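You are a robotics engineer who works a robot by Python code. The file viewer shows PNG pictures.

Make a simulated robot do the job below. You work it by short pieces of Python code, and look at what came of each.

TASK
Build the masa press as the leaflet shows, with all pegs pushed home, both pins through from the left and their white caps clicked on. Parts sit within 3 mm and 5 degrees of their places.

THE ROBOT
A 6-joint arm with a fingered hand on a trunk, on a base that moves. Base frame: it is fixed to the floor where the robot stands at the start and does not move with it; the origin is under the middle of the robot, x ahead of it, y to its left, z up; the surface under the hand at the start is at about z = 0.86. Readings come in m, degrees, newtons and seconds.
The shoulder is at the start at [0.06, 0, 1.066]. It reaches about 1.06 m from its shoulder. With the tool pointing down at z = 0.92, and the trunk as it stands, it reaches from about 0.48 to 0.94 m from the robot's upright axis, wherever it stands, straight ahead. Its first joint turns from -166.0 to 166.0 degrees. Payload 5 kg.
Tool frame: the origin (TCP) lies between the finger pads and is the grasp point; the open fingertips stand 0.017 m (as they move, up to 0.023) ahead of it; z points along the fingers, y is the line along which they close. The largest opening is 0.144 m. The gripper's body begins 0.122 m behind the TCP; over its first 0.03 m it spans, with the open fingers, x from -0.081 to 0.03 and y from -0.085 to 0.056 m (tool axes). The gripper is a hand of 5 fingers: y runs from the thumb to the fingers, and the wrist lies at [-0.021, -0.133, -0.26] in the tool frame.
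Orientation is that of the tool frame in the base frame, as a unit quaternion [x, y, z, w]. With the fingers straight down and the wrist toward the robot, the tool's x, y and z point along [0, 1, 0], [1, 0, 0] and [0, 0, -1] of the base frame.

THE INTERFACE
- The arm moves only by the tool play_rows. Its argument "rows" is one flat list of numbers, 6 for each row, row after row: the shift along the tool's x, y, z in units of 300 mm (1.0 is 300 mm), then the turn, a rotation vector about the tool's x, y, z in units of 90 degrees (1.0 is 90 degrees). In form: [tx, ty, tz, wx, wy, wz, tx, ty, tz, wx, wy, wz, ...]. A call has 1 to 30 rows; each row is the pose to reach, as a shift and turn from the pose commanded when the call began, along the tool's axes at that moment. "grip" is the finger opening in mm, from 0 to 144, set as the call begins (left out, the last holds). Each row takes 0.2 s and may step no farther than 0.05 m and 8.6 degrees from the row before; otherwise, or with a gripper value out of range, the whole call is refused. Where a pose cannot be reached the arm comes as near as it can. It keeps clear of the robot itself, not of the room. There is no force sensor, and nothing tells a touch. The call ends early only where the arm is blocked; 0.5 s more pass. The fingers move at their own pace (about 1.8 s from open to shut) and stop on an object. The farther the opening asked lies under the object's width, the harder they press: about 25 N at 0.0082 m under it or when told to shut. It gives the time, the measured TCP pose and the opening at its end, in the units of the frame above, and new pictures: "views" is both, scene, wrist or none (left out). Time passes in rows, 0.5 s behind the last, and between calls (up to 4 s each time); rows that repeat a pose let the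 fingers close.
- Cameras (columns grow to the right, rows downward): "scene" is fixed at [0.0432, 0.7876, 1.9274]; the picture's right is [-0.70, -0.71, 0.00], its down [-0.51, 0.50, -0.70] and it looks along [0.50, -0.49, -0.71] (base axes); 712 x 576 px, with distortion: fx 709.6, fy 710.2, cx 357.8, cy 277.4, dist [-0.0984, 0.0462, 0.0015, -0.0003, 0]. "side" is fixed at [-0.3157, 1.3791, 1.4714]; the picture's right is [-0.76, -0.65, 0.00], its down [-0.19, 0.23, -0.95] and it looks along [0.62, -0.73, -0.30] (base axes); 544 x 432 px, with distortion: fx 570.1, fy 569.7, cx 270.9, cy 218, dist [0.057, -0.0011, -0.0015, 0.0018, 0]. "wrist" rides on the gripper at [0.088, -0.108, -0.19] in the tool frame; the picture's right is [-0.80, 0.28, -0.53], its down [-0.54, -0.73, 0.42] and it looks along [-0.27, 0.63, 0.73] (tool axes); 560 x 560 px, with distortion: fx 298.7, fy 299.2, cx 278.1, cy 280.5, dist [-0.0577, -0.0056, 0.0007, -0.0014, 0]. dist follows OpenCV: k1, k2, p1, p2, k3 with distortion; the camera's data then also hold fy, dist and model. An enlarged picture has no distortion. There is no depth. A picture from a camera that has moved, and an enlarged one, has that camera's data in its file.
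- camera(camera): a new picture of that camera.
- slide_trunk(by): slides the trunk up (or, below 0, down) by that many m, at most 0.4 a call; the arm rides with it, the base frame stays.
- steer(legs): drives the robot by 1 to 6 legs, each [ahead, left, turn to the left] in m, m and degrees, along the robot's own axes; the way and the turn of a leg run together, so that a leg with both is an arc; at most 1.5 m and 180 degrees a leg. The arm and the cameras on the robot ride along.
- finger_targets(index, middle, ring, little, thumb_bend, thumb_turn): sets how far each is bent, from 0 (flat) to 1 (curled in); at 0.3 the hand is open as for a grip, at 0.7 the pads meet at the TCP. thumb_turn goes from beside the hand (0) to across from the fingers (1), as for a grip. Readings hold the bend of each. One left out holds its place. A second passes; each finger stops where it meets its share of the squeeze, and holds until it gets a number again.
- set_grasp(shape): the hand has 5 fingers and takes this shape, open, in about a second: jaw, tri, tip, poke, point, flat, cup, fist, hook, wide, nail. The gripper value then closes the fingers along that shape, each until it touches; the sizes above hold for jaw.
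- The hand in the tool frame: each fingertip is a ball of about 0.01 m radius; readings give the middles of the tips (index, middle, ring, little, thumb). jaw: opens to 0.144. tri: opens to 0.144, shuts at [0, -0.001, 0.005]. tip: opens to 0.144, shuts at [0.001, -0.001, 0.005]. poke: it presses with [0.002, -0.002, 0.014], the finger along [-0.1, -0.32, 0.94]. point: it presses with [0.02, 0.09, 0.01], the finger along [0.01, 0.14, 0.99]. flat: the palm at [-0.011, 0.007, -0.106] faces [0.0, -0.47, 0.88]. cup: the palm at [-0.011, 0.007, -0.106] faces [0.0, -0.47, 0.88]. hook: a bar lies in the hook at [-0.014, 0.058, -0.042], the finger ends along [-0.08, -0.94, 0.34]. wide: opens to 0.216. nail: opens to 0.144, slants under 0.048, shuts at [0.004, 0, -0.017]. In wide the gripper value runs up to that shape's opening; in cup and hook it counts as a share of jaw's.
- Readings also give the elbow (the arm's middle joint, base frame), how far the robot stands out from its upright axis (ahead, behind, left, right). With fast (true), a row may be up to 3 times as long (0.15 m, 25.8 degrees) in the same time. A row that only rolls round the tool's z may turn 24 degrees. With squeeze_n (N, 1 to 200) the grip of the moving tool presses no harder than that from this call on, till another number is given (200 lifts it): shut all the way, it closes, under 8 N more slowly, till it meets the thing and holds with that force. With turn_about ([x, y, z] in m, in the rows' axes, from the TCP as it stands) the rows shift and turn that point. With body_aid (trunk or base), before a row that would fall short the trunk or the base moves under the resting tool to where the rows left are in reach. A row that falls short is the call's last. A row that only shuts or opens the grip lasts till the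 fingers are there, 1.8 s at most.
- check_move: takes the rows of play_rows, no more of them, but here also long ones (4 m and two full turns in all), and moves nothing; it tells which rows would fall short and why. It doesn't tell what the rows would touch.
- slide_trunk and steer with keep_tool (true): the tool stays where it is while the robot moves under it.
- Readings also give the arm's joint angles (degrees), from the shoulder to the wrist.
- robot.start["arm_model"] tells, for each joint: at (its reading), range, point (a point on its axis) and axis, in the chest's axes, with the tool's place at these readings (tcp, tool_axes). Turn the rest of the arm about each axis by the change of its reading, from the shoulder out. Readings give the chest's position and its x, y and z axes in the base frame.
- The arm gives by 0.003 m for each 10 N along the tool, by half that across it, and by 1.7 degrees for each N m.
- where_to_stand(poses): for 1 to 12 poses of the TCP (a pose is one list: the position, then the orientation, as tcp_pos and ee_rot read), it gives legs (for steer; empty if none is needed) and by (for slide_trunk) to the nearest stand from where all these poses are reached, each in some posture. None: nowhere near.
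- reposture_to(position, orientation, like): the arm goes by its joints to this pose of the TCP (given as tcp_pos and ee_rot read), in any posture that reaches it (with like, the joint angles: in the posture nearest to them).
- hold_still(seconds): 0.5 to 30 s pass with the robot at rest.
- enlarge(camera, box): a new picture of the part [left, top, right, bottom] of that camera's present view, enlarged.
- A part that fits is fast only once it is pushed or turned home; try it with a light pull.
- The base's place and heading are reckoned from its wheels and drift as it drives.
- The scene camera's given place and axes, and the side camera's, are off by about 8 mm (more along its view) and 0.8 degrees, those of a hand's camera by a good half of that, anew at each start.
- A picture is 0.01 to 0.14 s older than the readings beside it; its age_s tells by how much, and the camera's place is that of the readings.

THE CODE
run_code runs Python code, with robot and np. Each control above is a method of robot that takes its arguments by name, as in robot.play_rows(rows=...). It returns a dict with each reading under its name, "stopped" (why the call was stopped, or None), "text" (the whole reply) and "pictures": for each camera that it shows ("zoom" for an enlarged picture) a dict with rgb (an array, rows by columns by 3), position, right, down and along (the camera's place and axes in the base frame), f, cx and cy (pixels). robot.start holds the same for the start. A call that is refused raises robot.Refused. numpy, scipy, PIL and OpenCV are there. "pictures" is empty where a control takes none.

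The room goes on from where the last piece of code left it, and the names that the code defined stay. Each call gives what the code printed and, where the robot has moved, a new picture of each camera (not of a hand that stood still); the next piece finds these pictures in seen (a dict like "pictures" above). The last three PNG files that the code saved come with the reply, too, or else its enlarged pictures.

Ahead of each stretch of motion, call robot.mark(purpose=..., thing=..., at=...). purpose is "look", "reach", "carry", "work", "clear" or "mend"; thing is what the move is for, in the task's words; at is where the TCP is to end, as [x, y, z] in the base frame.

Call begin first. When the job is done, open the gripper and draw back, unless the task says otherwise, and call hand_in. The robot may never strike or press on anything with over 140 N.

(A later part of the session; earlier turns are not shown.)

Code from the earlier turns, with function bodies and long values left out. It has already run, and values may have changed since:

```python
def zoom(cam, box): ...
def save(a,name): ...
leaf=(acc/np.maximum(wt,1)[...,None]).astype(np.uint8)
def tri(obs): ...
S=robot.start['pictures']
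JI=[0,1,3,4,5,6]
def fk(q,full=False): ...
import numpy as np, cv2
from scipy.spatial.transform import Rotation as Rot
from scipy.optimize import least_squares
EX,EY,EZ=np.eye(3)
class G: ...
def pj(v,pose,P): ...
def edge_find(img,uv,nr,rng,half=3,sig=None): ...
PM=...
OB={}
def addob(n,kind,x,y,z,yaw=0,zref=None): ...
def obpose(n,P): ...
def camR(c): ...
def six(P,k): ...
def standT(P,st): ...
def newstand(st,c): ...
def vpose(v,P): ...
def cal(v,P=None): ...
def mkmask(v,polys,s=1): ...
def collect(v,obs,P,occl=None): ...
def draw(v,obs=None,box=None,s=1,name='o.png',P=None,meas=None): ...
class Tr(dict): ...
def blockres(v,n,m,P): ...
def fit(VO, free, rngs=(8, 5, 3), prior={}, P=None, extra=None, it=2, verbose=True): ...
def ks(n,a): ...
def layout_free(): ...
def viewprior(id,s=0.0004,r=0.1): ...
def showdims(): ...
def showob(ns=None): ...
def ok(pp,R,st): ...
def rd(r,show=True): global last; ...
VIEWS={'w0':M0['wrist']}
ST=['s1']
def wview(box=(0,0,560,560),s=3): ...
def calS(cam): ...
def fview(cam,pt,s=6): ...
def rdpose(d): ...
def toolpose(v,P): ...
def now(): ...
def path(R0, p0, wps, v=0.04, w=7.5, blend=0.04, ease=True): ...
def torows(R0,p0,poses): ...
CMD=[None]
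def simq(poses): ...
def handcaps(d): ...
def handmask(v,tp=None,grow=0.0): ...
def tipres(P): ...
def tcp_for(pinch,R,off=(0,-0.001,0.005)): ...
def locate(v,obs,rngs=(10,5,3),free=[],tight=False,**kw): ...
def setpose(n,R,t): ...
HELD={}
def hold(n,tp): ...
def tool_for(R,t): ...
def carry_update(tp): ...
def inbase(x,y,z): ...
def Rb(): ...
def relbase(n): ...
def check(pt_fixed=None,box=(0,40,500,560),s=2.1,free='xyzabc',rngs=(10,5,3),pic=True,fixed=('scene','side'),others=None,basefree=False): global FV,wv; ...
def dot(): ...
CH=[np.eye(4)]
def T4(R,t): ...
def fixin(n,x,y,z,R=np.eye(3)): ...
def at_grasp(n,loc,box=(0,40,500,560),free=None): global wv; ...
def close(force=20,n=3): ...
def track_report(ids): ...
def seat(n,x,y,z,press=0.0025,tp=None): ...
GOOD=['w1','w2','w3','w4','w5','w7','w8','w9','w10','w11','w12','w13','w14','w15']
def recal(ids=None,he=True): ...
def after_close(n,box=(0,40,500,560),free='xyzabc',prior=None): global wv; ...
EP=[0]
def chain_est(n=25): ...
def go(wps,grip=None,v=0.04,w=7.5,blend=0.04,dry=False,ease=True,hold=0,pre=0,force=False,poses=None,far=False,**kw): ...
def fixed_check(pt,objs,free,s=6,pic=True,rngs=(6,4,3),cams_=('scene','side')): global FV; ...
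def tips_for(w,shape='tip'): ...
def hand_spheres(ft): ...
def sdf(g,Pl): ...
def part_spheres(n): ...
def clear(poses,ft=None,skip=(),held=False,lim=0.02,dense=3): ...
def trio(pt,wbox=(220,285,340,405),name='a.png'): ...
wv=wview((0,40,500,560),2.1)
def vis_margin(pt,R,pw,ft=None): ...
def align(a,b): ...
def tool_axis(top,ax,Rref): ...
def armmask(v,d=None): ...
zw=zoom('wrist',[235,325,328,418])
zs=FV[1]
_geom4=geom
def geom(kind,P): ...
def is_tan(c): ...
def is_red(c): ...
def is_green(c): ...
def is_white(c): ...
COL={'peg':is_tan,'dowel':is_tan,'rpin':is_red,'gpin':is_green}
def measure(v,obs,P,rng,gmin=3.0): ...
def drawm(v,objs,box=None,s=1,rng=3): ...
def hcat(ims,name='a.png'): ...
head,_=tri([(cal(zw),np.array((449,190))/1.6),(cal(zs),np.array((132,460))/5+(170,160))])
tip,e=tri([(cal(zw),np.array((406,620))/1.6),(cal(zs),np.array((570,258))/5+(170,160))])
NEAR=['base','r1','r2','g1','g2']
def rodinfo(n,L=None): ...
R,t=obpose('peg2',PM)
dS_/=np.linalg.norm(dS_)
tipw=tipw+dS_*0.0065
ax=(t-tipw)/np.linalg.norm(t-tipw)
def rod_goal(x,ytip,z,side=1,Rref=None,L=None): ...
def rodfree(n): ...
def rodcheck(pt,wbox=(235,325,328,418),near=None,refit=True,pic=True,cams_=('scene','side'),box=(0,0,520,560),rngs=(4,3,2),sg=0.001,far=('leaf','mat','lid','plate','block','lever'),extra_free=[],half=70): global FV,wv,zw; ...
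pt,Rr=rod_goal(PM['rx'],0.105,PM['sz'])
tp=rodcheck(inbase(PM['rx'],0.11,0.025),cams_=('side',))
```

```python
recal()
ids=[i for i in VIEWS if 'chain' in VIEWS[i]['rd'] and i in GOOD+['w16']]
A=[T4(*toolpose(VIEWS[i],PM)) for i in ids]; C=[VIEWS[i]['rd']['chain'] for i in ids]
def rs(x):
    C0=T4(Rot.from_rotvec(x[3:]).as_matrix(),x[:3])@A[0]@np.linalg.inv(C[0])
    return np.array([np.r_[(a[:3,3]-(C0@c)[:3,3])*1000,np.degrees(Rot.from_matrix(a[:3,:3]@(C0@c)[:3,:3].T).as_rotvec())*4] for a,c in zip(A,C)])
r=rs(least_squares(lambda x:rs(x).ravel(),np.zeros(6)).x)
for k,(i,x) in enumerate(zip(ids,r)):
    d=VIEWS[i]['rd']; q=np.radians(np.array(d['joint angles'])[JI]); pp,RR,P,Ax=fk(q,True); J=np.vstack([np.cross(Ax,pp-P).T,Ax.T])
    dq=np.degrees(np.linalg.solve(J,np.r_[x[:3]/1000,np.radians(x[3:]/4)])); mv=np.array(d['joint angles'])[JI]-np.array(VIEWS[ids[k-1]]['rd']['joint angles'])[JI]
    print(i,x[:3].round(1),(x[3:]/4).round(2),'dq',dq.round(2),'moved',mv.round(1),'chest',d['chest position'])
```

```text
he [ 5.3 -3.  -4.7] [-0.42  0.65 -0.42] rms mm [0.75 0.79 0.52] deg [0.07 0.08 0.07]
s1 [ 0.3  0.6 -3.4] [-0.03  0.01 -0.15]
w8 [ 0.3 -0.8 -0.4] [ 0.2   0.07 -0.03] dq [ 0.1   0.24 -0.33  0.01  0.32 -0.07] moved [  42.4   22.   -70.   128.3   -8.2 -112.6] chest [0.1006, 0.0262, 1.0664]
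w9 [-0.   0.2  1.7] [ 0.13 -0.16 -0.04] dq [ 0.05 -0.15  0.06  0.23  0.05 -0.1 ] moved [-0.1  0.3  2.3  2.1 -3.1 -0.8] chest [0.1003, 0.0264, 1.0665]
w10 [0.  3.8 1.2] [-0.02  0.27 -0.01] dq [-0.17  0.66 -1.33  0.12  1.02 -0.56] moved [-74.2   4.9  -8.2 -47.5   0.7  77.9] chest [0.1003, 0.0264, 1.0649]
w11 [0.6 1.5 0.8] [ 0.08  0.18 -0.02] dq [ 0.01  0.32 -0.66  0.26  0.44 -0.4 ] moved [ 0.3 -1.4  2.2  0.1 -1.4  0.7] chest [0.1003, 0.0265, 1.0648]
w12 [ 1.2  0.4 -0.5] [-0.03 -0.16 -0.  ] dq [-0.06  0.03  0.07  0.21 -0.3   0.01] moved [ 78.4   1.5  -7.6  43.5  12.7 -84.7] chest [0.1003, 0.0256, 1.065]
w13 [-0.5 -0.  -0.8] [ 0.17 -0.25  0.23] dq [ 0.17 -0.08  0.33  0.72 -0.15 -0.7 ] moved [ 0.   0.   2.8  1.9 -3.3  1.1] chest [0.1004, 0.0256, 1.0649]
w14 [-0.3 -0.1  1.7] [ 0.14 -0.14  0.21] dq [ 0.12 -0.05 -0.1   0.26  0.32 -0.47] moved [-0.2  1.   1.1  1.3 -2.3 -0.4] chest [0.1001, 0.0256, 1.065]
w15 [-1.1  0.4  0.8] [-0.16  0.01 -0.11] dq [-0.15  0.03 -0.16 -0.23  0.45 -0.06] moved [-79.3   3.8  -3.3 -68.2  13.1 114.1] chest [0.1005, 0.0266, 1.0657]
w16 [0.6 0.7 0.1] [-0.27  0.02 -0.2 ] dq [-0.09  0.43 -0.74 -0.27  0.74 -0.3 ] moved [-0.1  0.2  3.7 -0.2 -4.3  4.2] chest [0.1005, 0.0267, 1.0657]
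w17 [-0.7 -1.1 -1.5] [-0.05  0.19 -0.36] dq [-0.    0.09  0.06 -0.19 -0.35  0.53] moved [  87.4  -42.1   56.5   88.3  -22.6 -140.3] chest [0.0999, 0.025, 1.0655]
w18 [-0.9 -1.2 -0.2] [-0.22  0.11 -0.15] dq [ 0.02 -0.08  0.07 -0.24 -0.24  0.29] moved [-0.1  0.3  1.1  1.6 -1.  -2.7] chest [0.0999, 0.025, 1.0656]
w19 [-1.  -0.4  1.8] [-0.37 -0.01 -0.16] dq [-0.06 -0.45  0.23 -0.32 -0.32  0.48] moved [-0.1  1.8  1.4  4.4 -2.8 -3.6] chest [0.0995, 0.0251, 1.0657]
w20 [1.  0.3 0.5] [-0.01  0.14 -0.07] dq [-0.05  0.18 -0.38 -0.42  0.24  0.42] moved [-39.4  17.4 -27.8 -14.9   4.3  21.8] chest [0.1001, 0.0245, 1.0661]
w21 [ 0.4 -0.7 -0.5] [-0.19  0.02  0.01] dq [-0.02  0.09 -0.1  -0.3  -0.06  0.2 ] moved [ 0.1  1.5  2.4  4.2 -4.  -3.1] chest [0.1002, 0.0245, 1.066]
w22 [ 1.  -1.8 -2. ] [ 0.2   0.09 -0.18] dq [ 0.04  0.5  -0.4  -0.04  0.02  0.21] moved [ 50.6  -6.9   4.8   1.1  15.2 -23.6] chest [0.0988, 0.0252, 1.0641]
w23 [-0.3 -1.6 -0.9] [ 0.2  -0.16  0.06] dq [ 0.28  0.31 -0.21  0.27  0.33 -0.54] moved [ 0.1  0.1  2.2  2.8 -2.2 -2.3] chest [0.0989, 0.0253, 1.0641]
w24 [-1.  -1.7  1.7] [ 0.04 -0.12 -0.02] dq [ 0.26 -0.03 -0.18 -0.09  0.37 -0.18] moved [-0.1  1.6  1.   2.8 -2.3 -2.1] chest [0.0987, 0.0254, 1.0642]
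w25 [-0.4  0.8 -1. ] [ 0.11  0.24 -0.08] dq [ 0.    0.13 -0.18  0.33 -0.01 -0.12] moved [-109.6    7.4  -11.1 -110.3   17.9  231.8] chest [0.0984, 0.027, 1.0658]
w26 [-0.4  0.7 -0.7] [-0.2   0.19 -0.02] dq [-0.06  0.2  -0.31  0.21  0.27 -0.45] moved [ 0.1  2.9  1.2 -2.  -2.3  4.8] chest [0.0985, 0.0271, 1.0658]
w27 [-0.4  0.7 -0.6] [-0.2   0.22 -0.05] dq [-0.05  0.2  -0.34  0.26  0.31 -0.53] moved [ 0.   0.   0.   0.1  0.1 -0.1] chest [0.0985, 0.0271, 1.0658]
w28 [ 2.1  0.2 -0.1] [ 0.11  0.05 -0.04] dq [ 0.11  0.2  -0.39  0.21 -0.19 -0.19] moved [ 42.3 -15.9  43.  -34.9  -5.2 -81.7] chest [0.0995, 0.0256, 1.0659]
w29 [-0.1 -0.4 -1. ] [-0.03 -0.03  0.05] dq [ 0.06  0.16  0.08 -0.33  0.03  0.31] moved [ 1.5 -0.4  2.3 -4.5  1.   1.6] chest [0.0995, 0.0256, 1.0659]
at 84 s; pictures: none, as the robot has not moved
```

```python
def est(tp=None,n=3,wz=0.6):
    Rc,pc=chain_est(); Rs=[];Ps=[];W=[]; cur=CH[0]
    vs=[v for v in VIEWS.values() if 'chain' in v['rd'] and v['st']==ST[0] and v['rd'].get('ep',0)==EP[0] and v['id'] in GOOD]
    for v in vs[::-1][:n]:
        Tk=T4(Rc,pc)@np.linalg.inv(cur)@v['rd']['chain']
        if np.linalg.norm(Tk[:3,3]-pc)>0.06: break
        R,t=toolpose(v,PM); Rs.append(Rot.from_matrix(R@Tk[:3,:3].T).as_rotvec()); Ps.append(t-Tk[:3,3]); W.append(2. if not W else 1.)
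    if not W: return Rc,pc
    W=np.array(W)/(sum(W)+wz); R,p=Rot.from_rotvec(W@np.array(Rs)).as_matrix()@Rc,pc+W@np.array(Ps)
    if tp is not None: print(' est-vis mm',((p-tp[1])*1000).round(1),'deg',np.degrees(Rot.from_matrix(R@tp[0].T).as_rotvec()).round(2))
    return R,p
tp=toolpose(wv,PM); hold('peg2',tp); CMD[0]=est(tp)
robot.mark(purpose='work',thing='peg',at=list(rod_goal(PM['rx'],0.026,PM['sz'])[0]))
go(None,poses=[rod_goal(PM['rx'],y,PM['sz']) for y in (0.1047,0.1035,0.101,0.098,0.094,0.090)])
tp=rodcheck(inbase(PM['rx'],0.11,0.025),cams_=('side',))
```

```text
held peg2 t [ 0.0049  0.0006 -0.006 ] axes [[-0.158, 0.986, -0.062], [0.84, 0.167, 0.517], [0.52, 0.03, -0.854]]
 est-vis mm [0.6 0.3 0.5] deg [ 0.04  0.03 -0.04]
rows 6 end q [ -11.   11.  142. -119.   58.   58.] maxerr 0.0mm minsv 0.096 maxdq 1 elbow max 142 min 142
t 85.7 tcp [0.6028, -0.1183, 0.885] [0.574, 0.654, -0.381, 0.312] w 0.0122 q [-10.7, 11.3, 0.0, 142.0, -118.7, 58.6, 57.3] chest [0.0995, 0.0255, 1.0659]  
 meas-aim mm [-0.3  0.3  0.1] deg [-0.26  0.06 -0.38] | meas-chain [ 0.5 -0.1 -0.9] [-0.21  0.03 -0.3 ]
w30 he_t [ 0.087  -0.1087 -0.1896] he_R diff [ 0.0077  0.0916 -0.0894]
 view w30 n 104 med|r| 0.44 out% 0
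 vis-read mm [-0.3 -0.2 -0.9] deg [ 0.01 -0.02  0.21] sd [np.float64(0.08), np.float64(0.1), np.float64(0.07)]
 view w30 n 107 med|r| 0.36 out% 0
 view side33 n 16 med|r| 0.1 out% 6
 part moved in hand mm [ 0.3 -0.5 -0.1] axis [-0.002 -0.    -0.   ]
held peg2 t [ 0.0047  0.0008 -0.0056] axes [[-0.157, 0.986, -0.063], [0.839, 0.167, 0.517], [0.52, 0.028, -0.854]]
  peg2 top mm [-120.3  179.7   24.9] tip [-120.5   89.6   25.3] axis [ 0.0011  1.     -0.0049]
at 86 s; pictures: scene, wrist, side, a.png
```

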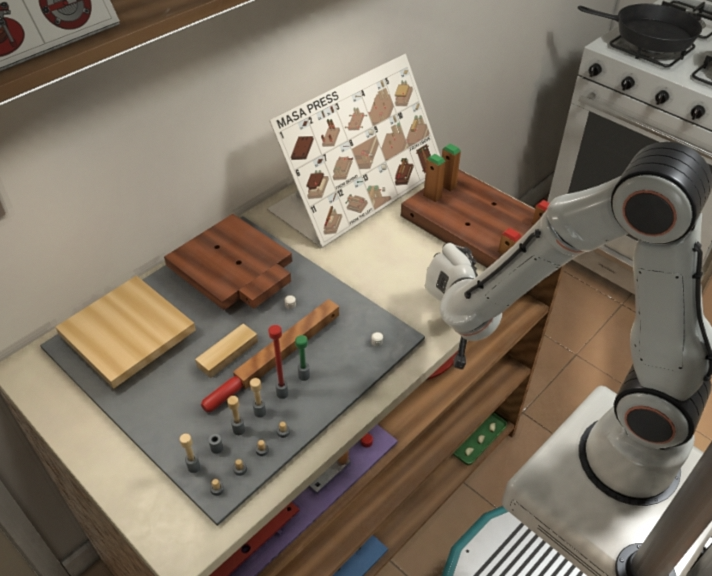

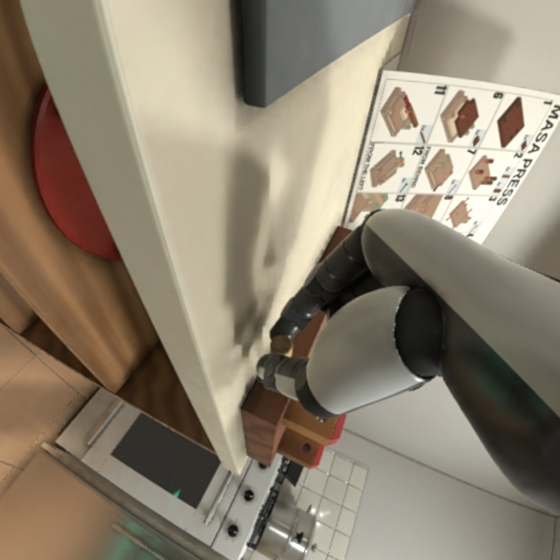

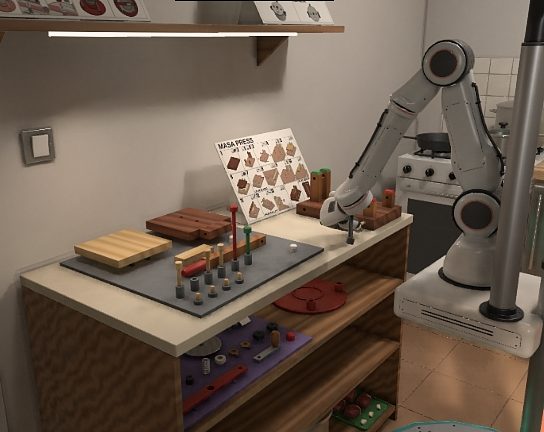

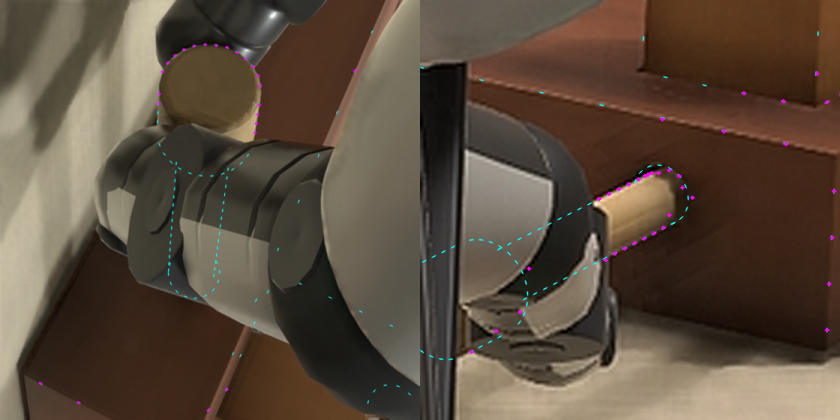

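```python
CMD[0]=est(tp)
go(None,poses=[rod_goal(PM['rx'],y,PM['sz']) for y in (0.086,0.080,0.075,0.069,0.061,0.054,0.048,0.042,0.037,0.034)])
tp=rodcheck(inbase(PM['rx'],0.11,0.025),cams_=('side',))
old=fixed_check(inbase(-0.05,0.0,0.04),['base','r1','r2','g1','g2'],ks('base','xyc'),cams_=('side',),pic=False,s=4); PM.update(old)
```

```text
est-vis mm [0.4 0.  0.6] deg [ 0.15 -0.01  0.09]
rows 10 end q [  -1.   11.  143. -127.   53.   61.] maxerr 0.0mm minsv 0.086 maxdq 1 elbow max 143 min 142
t 88.0 tcp [0.6032, -0.1738, 0.8859] [0.574, 0.655, -0.379, 0.312] w 0.0125 q [-0.8, 10.4, 0.0, 142.8, -127.2, 53.2, 61.0] chest [0.0995, 0.0255, 1.0658]  
 meas-aim mm [-1.2  0.3  0.9] deg [-0.1  -0.06 -0.13] | meas-chain [-0.4  0.  -0.2] [-0.14 -0.08 -0.14]
w31 he_t [ 0.0866 -0.1083 -0.1899] he_R diff [-0.1027  0.2802  0.0121]
 view w31 n 90 med|r| 0.43 out% 0
 vis-read mm [ 0.9  0.5 -0.4] deg [ 0.22 -0.07  0.16] sd [np.float64(0.08), np.float64(0.23), np.float64(0.15)]
 view w31 n 76 med|r| 0.28 out% 0
 view side34 n 2 med|r| 0.34 out% 0
 part moved in hand mm [-0.3  0.7 -0.3] axis [0.005 0.    0.002]
held peg2 t [ 0.0052  0.0005 -0.006 ] axes [[-0.159, 0.986, -0.059], [0.841, 0.167, 0.515], [0.518, 0.032, -0.855]]
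  peg2 top mm [-120.6  125.6   26.1] tip [-121.    35.5   25.7] axis [0.0047 1.     0.0038]
 view side34 n 189 med|r| 0.21 out% 2
{'base.x': np.float64(0.19), 'base.y': np.float64(-0.14), 'base.c': np.float64(0.03)}
at 88 s; pictures: scene, wrist, side, a.png
```

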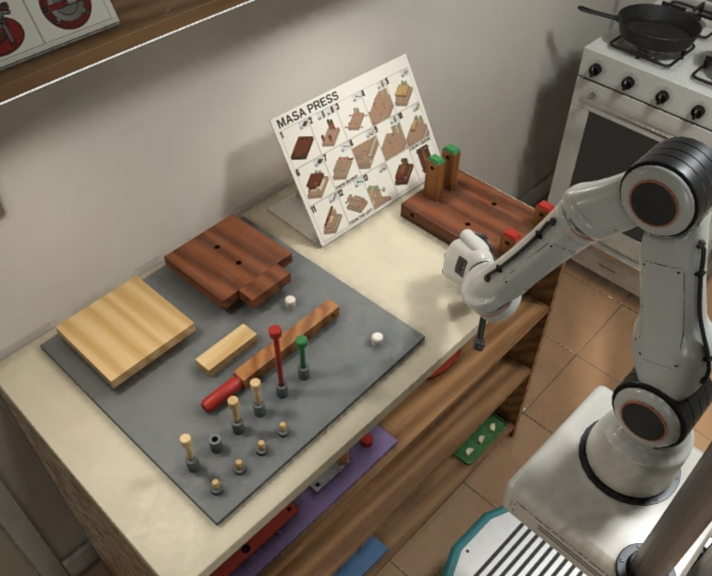

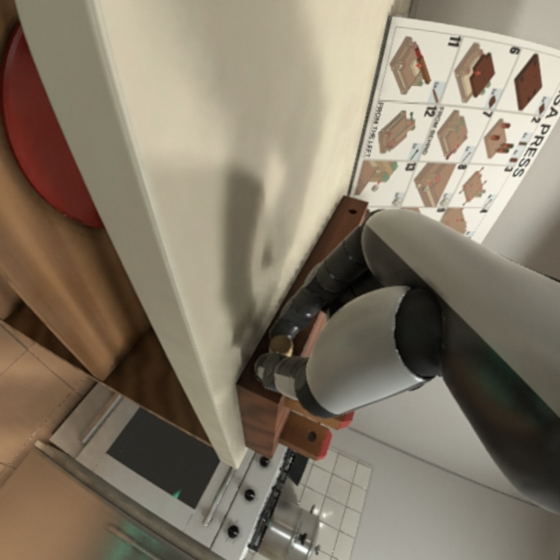

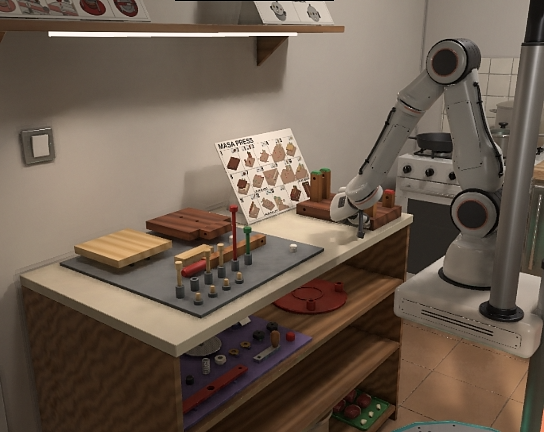

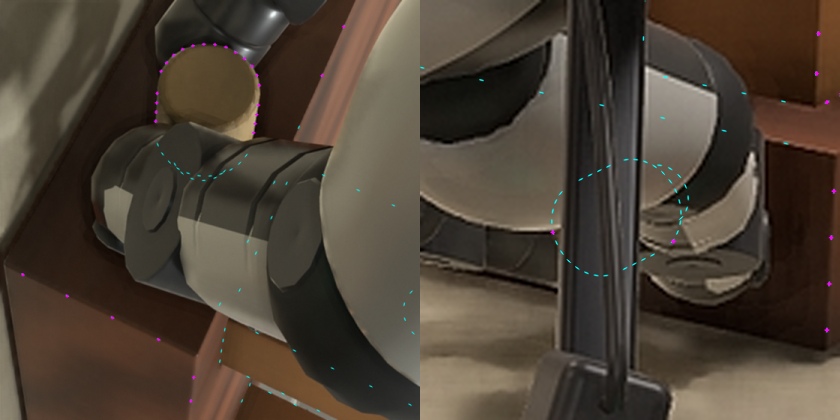

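```python
PIN=np.array([0.0007,0,0.005])
def pinch_at(x,y,z,R): return inbase(x,y,z)-R@PIN,R
CMD[0]=est(tp); R0,p0=CMD[0]
go(None,poses=[(p0,R0),pinch_at(PM['rx'],0.124,PM['sz'],R0),pinch_at(PM['rx'],0.140,PM['sz'],R0)],grip=26)
go(None,poses=[pinch_at(PM['rx'],y,PM['sz'],R0) for y in (0.140,0.138,0.134,0.130,0.127,0.1245,0.123)],grip=0,squeeze_n=15)
print(last['fingertips'])
def look(near=None,wbox=(235,325,328,418),far=('leaf','mat','lid','plate','block','lever'),box=(0,0,520,560)):
    global wv,zw
    near=near or NEAR; wv=wview(box,2.1); tp=locate(wv,list(dict.fromkeys(near+list(far)))); GOOD.append(wv['id'])
    if wbox: zw=zoom('wrist',wbox); zw.update(cam='wrist',id=wv['id'],st=wv['st'],rd=wv['rd'],col=True,rs=2,sig=1.0); handmask(zw,grow=-0.003)
    B,b=obpose('base',PM); print(' pinch in base mm',(B.T@(tp[1]+tp[0]@PIN-b)*1000).round(1)); return tp
tp=look()
fixin('peg2',PM['rx'],0.116,PM['sz'],align(EZ,EY))
old=fixed_check(inbase(-0.05,0.0,0.04),['base','r1','r2','g1','g2'],ks('base','xyc'),cams_=('side',),pic=False,s=4); PM.update(old)
hcat([drawm(zw,NEAR+['peg2']),fview('side',inbase(PM['rx'],0.11,0.025))['rgb']])
```

```text
est-vis mm [-0.2 -0.4 -0.2] deg [-0.07  0.07 -0.02]
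rows 3 end q [  -6.   11.  142. -123.   56.   59.] maxerr 0.0mm minsv 0.087 maxdq 3 elbow max 143 min 142
t 89.9 tcp [0.6028, -0.1477, 0.8882] [0.575, 0.655, -0.379, 0.313] w 0.0246 q [-5.5, 10.3, 0.0, 142.8, -122.9, 55.7, 59.0] chest [0.0995, 0.0254, 1.0659]  
 meas-aim mm [-1.6 -0.7  1.2] deg [-0.13 -0.1  -0.14] | meas-chain [-1.2 -0.3  0.4] [-0.16 -0.18 -0.16]
rows 7 end q [  -3.   11.  143. -125.   54.   60.] maxerr 0.0mm minsv 0.088 maxdq 1 elbow max 143 min 142
t 92.4 tcp [0.6043, -0.16, 0.8871] [0.572, 0.659, -0.376, 0.311] w 0.0 q [-2.8, 10.1, 0.0, 142.9, -125.2, 53.6, 60.0] chest [0.0994, 0.0261, 1.0658]  
 meas-aim mm [-0.6  4.   0.1] deg [0.29 0.12 0.37] | meas-chain [-0.2  4.4 -0.5] [0.26 0.05 0.34]
[[0.0017, 0.0053, 0.0063], [-0.0118, -0.0044, -0.0835], [-0.0361, -0.0075, -0.0916], [-0.0526, -0.0078, -0.1002], [0.0007, -0.0092, 0.0042]]
w32 he_t [ 0.089  -0.1091 -0.1887] he_R diff [ 0.1396  0.126  -0.1086]
 view w32 n 92 med|r| 0.44 out% 0
 vis-read mm [-0.1  1.8 -1.3] deg [ 0.05  0.06 -0.25] sd [np.float64(0.09), np.float64(0.25), np.float64(0.14)]
 pinch in base mm [-120.6  128.9   24.6]
 view side36 n 188 med|r| 0.19 out% 3
{'base.x': np.float64(0.27), 'base.y': np.float64(-1.1), 'base.c': np.float64(0.35)}
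at 92 s; pictures: scene, wrist, side, a.png
```

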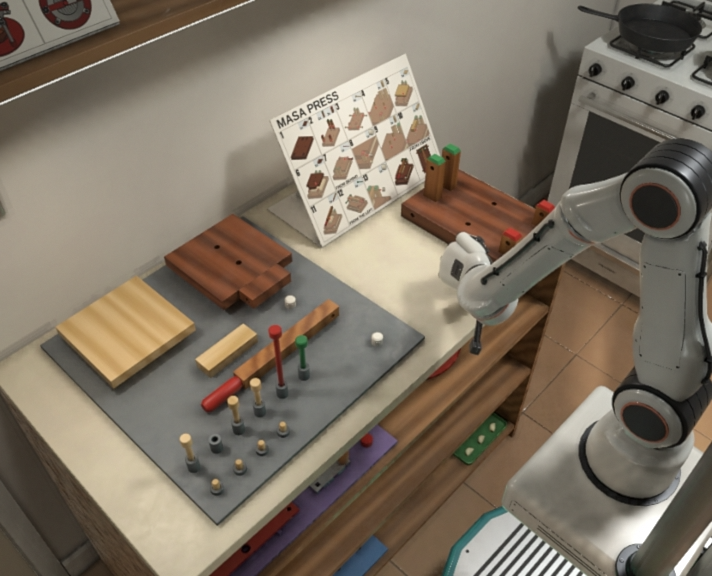

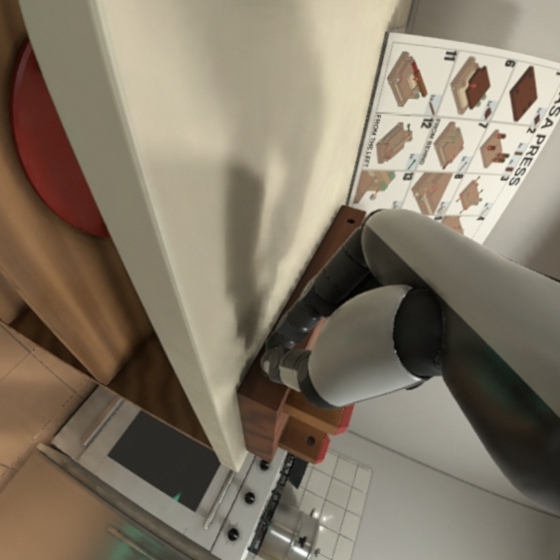

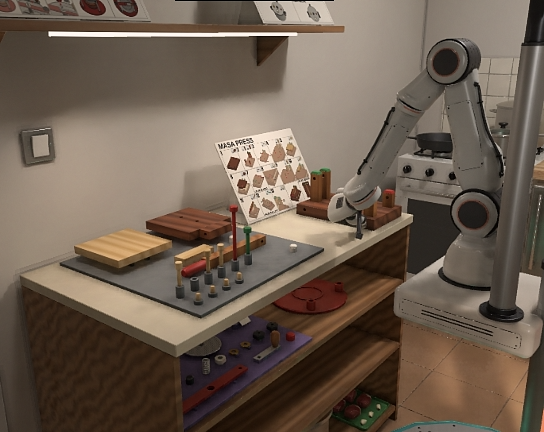

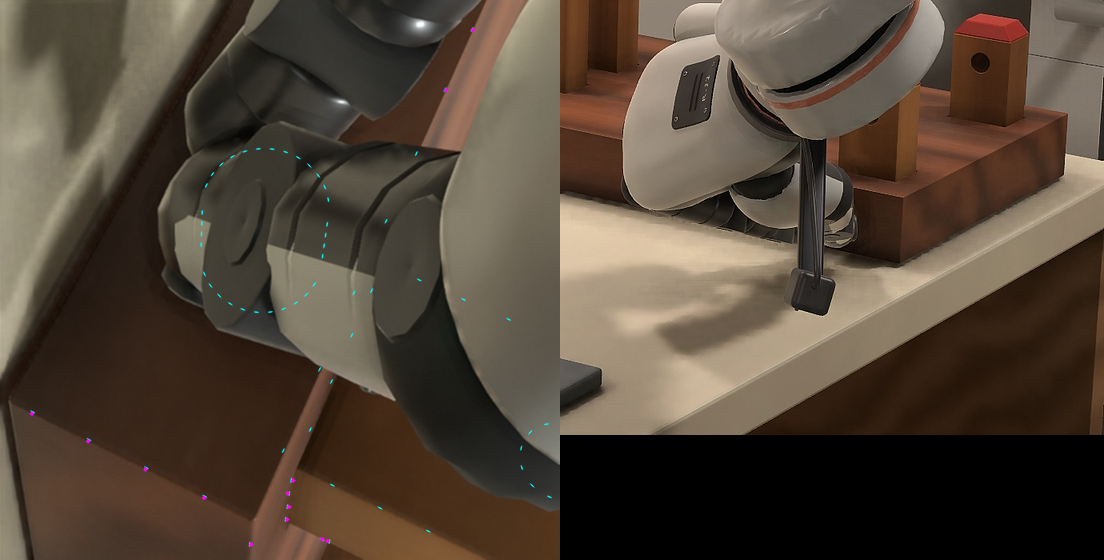

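```python
R0,p0=CMD[0]
robot.mark(purpose='clear',thing='peg',at=list(p0+[0,0.045,0.02]))
go([(p0+[0,0.02,0.002],R0),(p0+[0.005,0.045,0.02],R0)],v=0.02,blend=0.01,grip=44)
def base_update(pt=None,s=4,objs=None,extraV=[]):
    global FV
    objs=objs or NEAR; FV=[fview(c,inbase(0,0,0.04) if pt is None else pt,s) for c in ('scene','side')]
    for v in FV: v.update(rd=last); handmask(v,now(),grow=0.002); armmask(v)
    o=six(PM,'base').copy(); fit([(v,objs) for v in FV],ks('base','xyc'),rngs=(7,4,3)); d=six(PM,'base')-o; print(' base moved mm',(d[:2]*1000).round(1),'deg',round(np.degrees(d[5]),2),'now',obpose('base',PM)[1],round(np.degrees(PM['base.c']),2))
base_update()
tp=look(wbox=None)
u=pj(S['wrist'],vpose(wv,PM),inbase(PM['rx'],0.11,0.026)[None])[0][0]; print(u)
zw=zoom('wrist',[u[0]-47,u[1]-47,u[0]+47,u[1]+47]); zw.update(cam='wrist',id=wv['id'],st=wv['st'],rd=wv['rd'],col=True,rs=2,sig=1.0); handmask(zw,grow=-0.003)
zs=fview('side',inbase(PM['rx'],0.11,0.025)); zs['col']=True
hcat([draw(zw,NEAR+['peg2'],name=None),draw(zs,NEAR+['peg2'],(200,150,340,290),4,name=None)])
```

```text
rows 5 end q [ -10.    8.  141. -115.   57.   53.] maxerr 0.0mm minsv 0.089 maxdq 3 elbow max 142 min 141
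t 93.9 tcp [0.6091, -0.1195, 0.9071] [0.574, 0.657, -0.377, 0.312] w 0.0434 q [-10.2, 8.0, 0.0, 141.1, -115.2, 56.9, 52.7] chest [0.0994, 0.0255, 1.0658]  
 meas-aim mm [-0.7 -0.5  0.1] deg [ 0.13 -0.04  0.1 ] | meas-chain [-0.3  0.  -0.4] [ 0.11 -0.11  0.07]
 view scene37 n 207 med|r| 0.33 out% 0
 view side37 n 209 med|r| 0.24 out% 3
 base moved mm [ 0.3 -1.1] deg 0.35 now [ 0.728  -0.2896  0.8547] 1.82
w33 he_t [ 0.0889 -0.1084 -0.1896] he_R diff [-0.0322  0.0619 -0.0727]
 view w33 n 133 med|r| 0.39 out% 2
 vis-read mm [-0.1  1.1 -1. ] deg [-0.07  0.04  0.06] sd [np.float64(0.08), np.float64(0.08), np.float64(0.08)]
 pinch in base mm [-114.   170.3   44.9]
[254.9714 380.024 ]
at 94 s; pictures: scene, wrist, side, a.png
```

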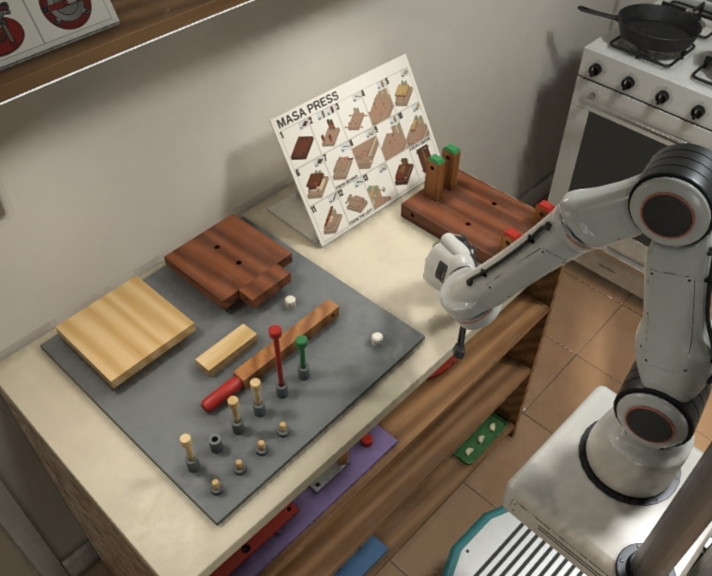

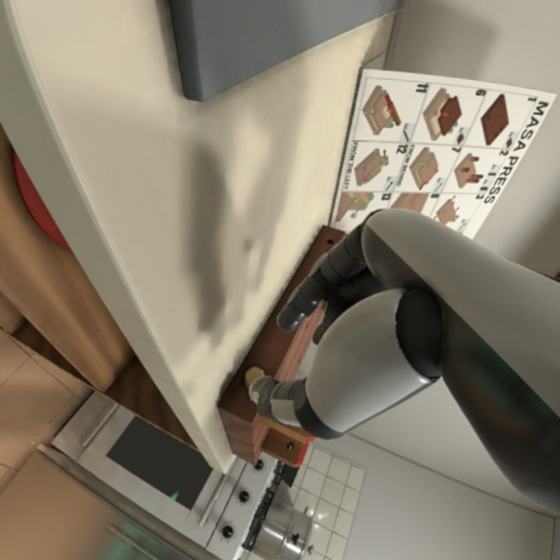

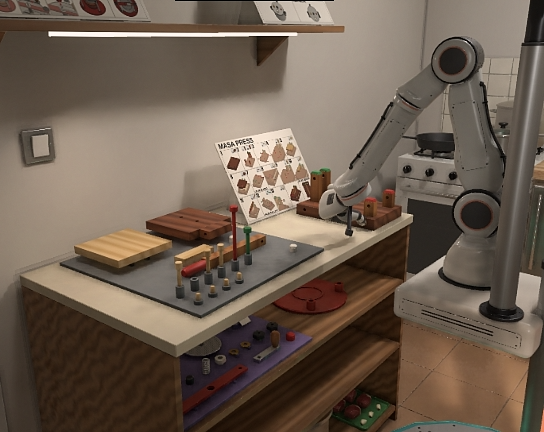

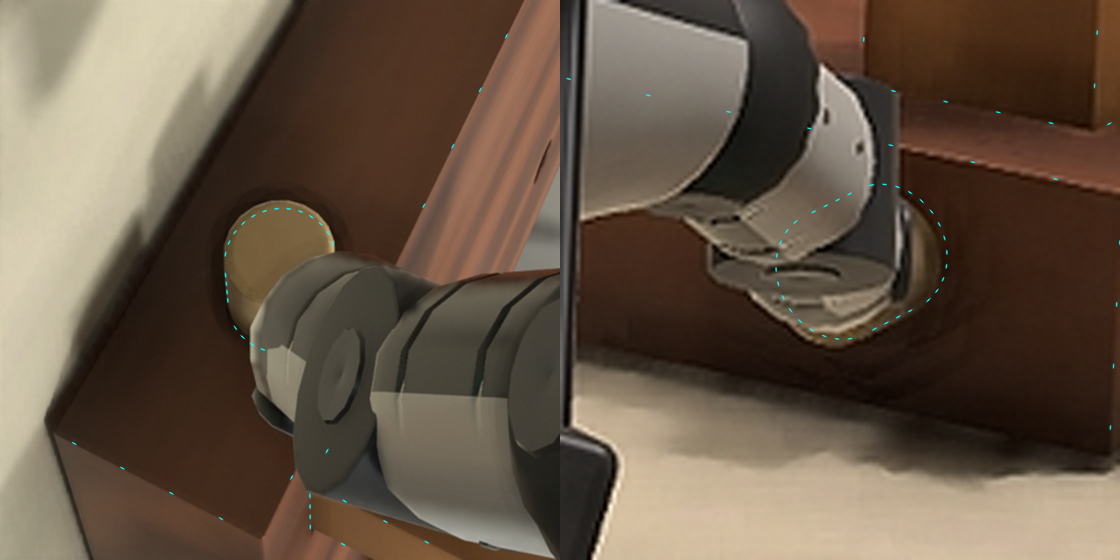

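```python
zs['rd']=last
fit([(wv,NEAR+['leaf','mat']),(zw,NEAR+['peg2']),(zs,['peg2'])],['peg2.y']+ks(wv['id'],'xyzabc'),rngs=(6,4,2)); print(PM['peg2.y'],PM['pgHh'])
hcat([drawm(zw,NEAR+['peg2'],(150,150,420,420),2),drawm(zs,NEAR+['peg2'],(200,150,340,290),4)])
w7=VIEWS['w17']; save(cv2.resize(leaf[1200:1680,1920:2360],None,fx=2,fy=2,interpolation=cv2.INTER_CUBIC),'b.png')
```

```text
view w33 n 106 med|r| 0.45 out% 0
 view side37 n 17 med|r| 1.01 out% 0
0.11895606524731457 0.01611684238300355
at 94 s; pictures: a.png, b.png
```

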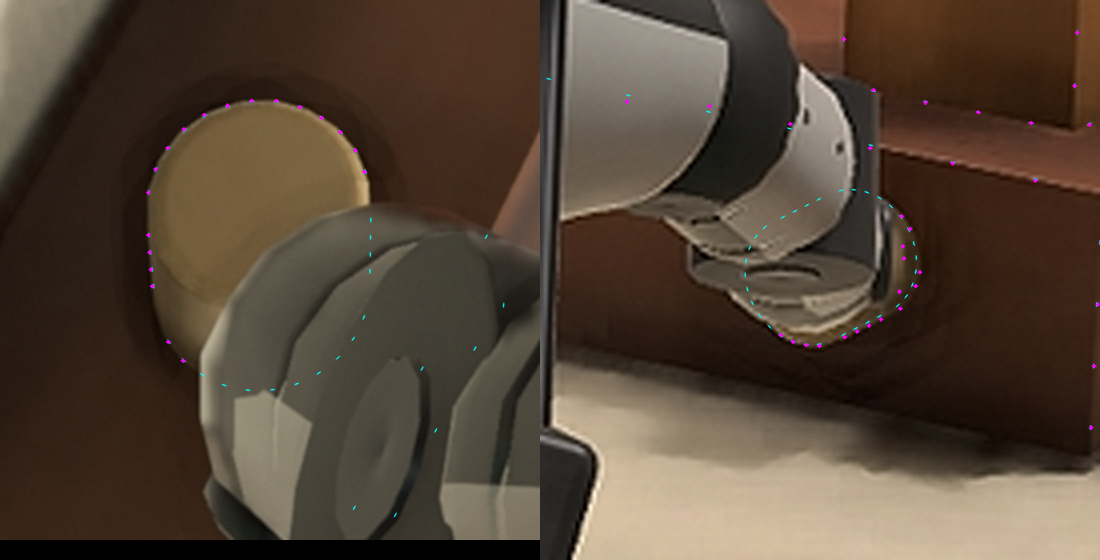

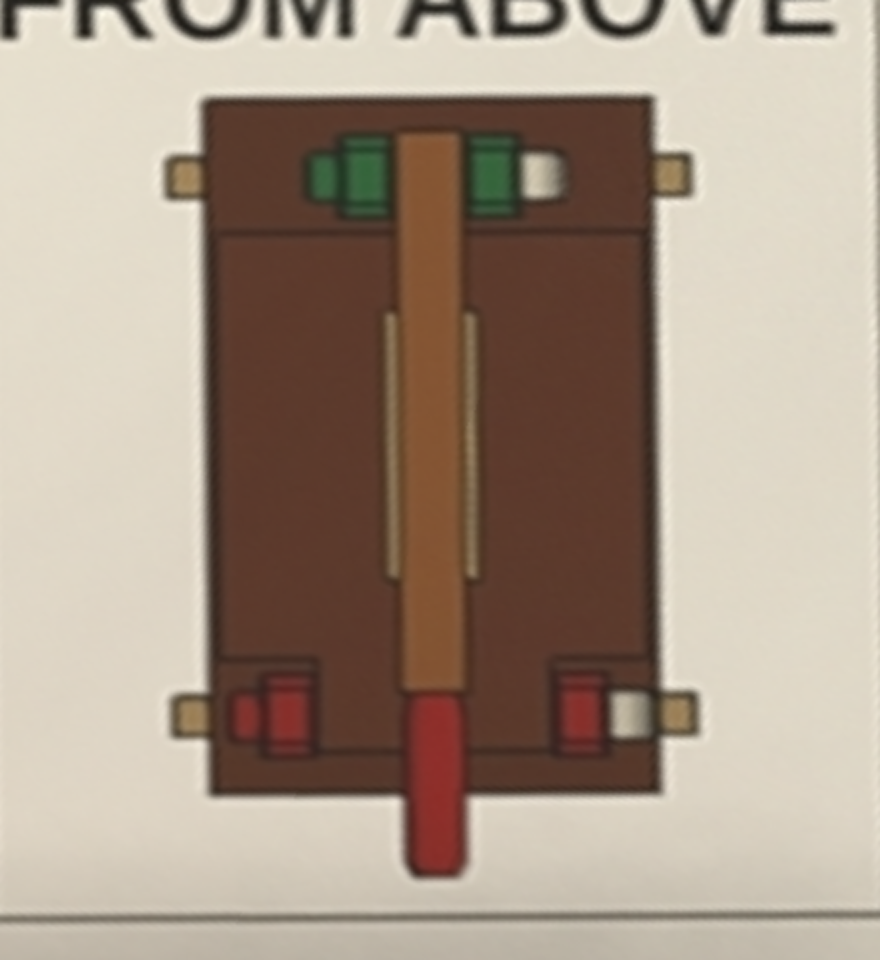

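```python
CMD[0]=est(tp); R0,p0=CMD[0]
robot.mark(purpose='work',thing='peg',at=list(pinch_at(PM['rx'],0.1145,PM['sz'],R0)[0]))
go([pinch_at(PM['rx']+0.001,0.14,PM['sz']+0.002,R0),pinch_at(PM['rx']+0.001,0.1148,PM['sz'],R0)],v=0.015,blend=0.012,grip=30)
close(20,1)
def peg_y(n,wbox=(235,325,328,418),rngs=(6,4,2),useside=False):
    tp=look(wbox=wbox); VO=[(wv,NEAR+['leaf','mat']),(zw,NEAR+[n])]
    fit(VO,[n+'.y']+ks(wv['id'],'xyzabc'),rngs=rngs,verbose=False); print(' head top y mm',round(PM[n+'.y']*1000,1)); return toolpose(wv,PM)
tp=peg_y('peg2'); im1=drawm(zw,NEAR+['peg2'])
R0,p0=CMD[0]; go(None,poses=[(p0+Rb()[:,1]*d,R0) for d in (0.0015,0.003)])
tp=peg_y('peg2'); hcat([im1,drawm(zw,NEAR+['peg2'])])
```

```text
est-vis mm [0.3 1.  0.4] deg [ 0.06  0.04 -0.06]
rows 6 end q [  -1.   11.  142. -127.   53.   61.] maxerr 0.0mm minsv 0.086 maxdq 3 elbow max 142 min 141
t 95.5 tcp [0.606, -0.1744, 0.8885] [0.574, 0.656, -0.378, 0.311] w 0.031 q [-0.6, 10.3, 0.0, 142.3, -126.6, 52.6, 60.3] chest [0.0994, 0.0256, 1.0659]  
 meas-aim mm [ 0.2 -0.4  1.5] deg [-0.04  0.03 -0.15] | meas-chain [0.2 1.6 0.3] [ 0.05 -0.   -0.07]
rows 1 end q [  -1.   11.  142. -127.   53.   61.] maxerr 0.0mm minsv 0.086 maxdq 0 elbow max 142 min 142
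t 97.0 tcp [0.6057, -0.1742, 0.8885] [0.574, 0.656, -0.378, 0.311] w 0.0142 q [-0.6, 10.3, 0.0, 142.4, -126.7, 52.7, 60.3] chest [0.0994, 0.0255, 1.0659]  
 meas-aim mm [-0.1 -0.2  1.5] deg [-0.04  0.03 -0.15] | meas-chain [0.  1.8 0.2] [ 0.06 -0.01 -0.06]
 tips [0.0011, 0.014, 0.005] [0.0017, -0.0188, 0.0037]
w34 he_t [ 0.0878 -0.108  -0.1898] he_R diff [-0.0118  0.1507  0.0465]
 view w34 n 95 med|r| 0.38 out% 0
 vis-read mm [ 0.7 -0.3 -1. ] deg [0.09 0.   0.11] sd [np.float64(0.08), np.float64(0.22), np.float64(0.12)]
 pinch in base mm [-118.5  114.3   26.3]
 head top y mm 116.7
rows 2 end q [  -1.   11.  142. -127.   53.   61.] maxerr 0.0mm minsv 0.086 maxdq 0 elbow max 142 min 142
t 98.7 tcp [0.6051, -0.1725, 0.8871] [0.574, 0.656, -0.378, 0.311] w 0.0142 q [-0.9, 10.4, 0.0, 142.4, -126.7, 53.0, 60.5] chest [0.0994, 0.0253, 1.0659]  
 meas-aim mm [-0.6 -1.5  0.1] deg [-0.04  0.03 -0.15] | meas-chain [-0.5  0.4 -1.1] [ 0.06 -0.01 -0.04]
w35 he_t [ 0.0865 -0.1079 -0.1897] he_R diff [-0.0146  0.0665  0.0046]
 view w35 n 94 med|r| 0.36 out% 0
 vis-read mm [ 1.2 -0.4 -0.3] deg [ 0.03 -0.03  0.19] sd [np.float64(0.08), np.float64(0.22), np.float64(0.13)]
 pinch in base mm [-118.5  115.9   25.6]
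 head top y mm 117.6
at 99 s; pictures: scene, wrist, side, a.png
```

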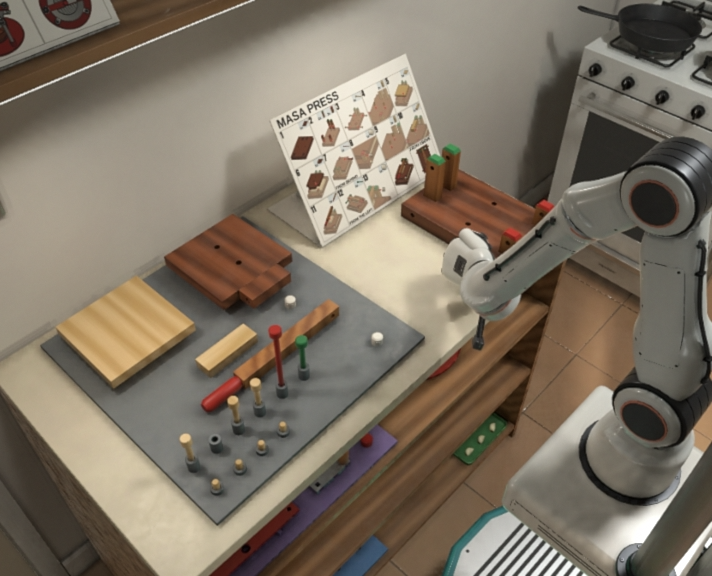

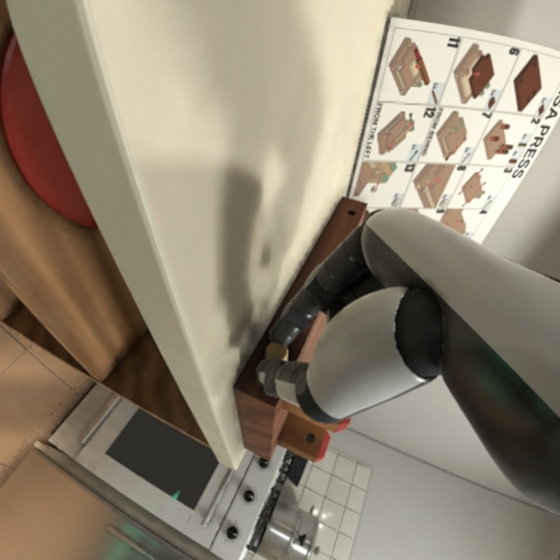

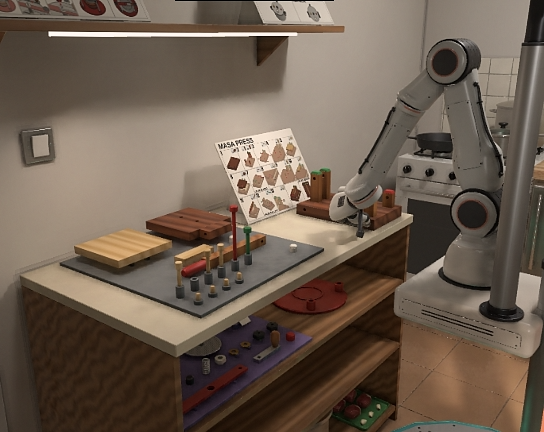

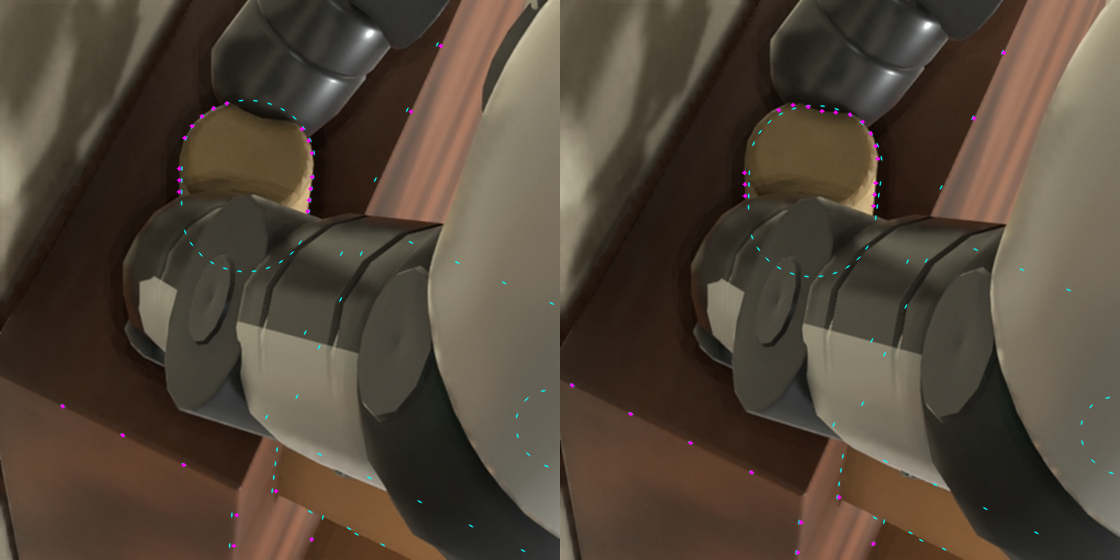

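```python
zprev=zw
R0,p0=CMD[0]; go(None,poses=[(p0+Rb()[:,1]*d,R0) for d in (0.0015,0.003)])
base_update(); tp=look(); print(last['fingertips'])
hcat([zprev['rgb'],zw['rgb']])
```

```text
rows 2 end q [  -2.   11.  142. -126.   53.   60.] maxerr 0.0mm minsv 0.087 maxdq 1 elbow max 142 min 142
t 99.6 tcp [0.6068, -0.17, 0.8871] [0.574, 0.657, -0.377, 0.312] w 0.0135 q [-1.4, 10.4, 0.0, 142.5, -126.3, 53.3, 60.3] chest [0.0994, 0.0252, 1.0659]  
 meas-aim mm [ 1.2 -2.   0.1] deg [ 0.01 -0.07 -0.  ] | meas-chain [ 1.3 -0.1 -0.9] [ 0.11 -0.11  0.1 ]
 view scene41 n 208 med|r| 0.28 out% 1
 view side41 n 191 med|r| 0.19 out% 2
 base moved mm [0.1 0. ] deg -0.01 now [ 0.728  -0.2895  0.8547] 1.81
w36 he_t [ 0.0883 -0.1098 -0.1891] he_R diff [ 0.0457  0.0295 -0.0288]
 view w36 n 95 med|r| 0.35 out% 0
 vis-read mm [-0.4  0.1 -0.4] deg [-0.03  0.06  0.09] sd [np.float64(0.08), np.float64(0.22), np.float64(0.13)]
 pinch in base mm [-118.4  118.8   25.5]
[[0.0014, 0.015, 0.0058], [-0.012, -0.0026, -0.0838], [-0.0349, -0.0059, -0.0937], [-0.0521, -0.007, -0.0993], [0.0012, -0.0185, 0.0042]]
at 100 s; pictures: scene, wrist, side, a.png
```

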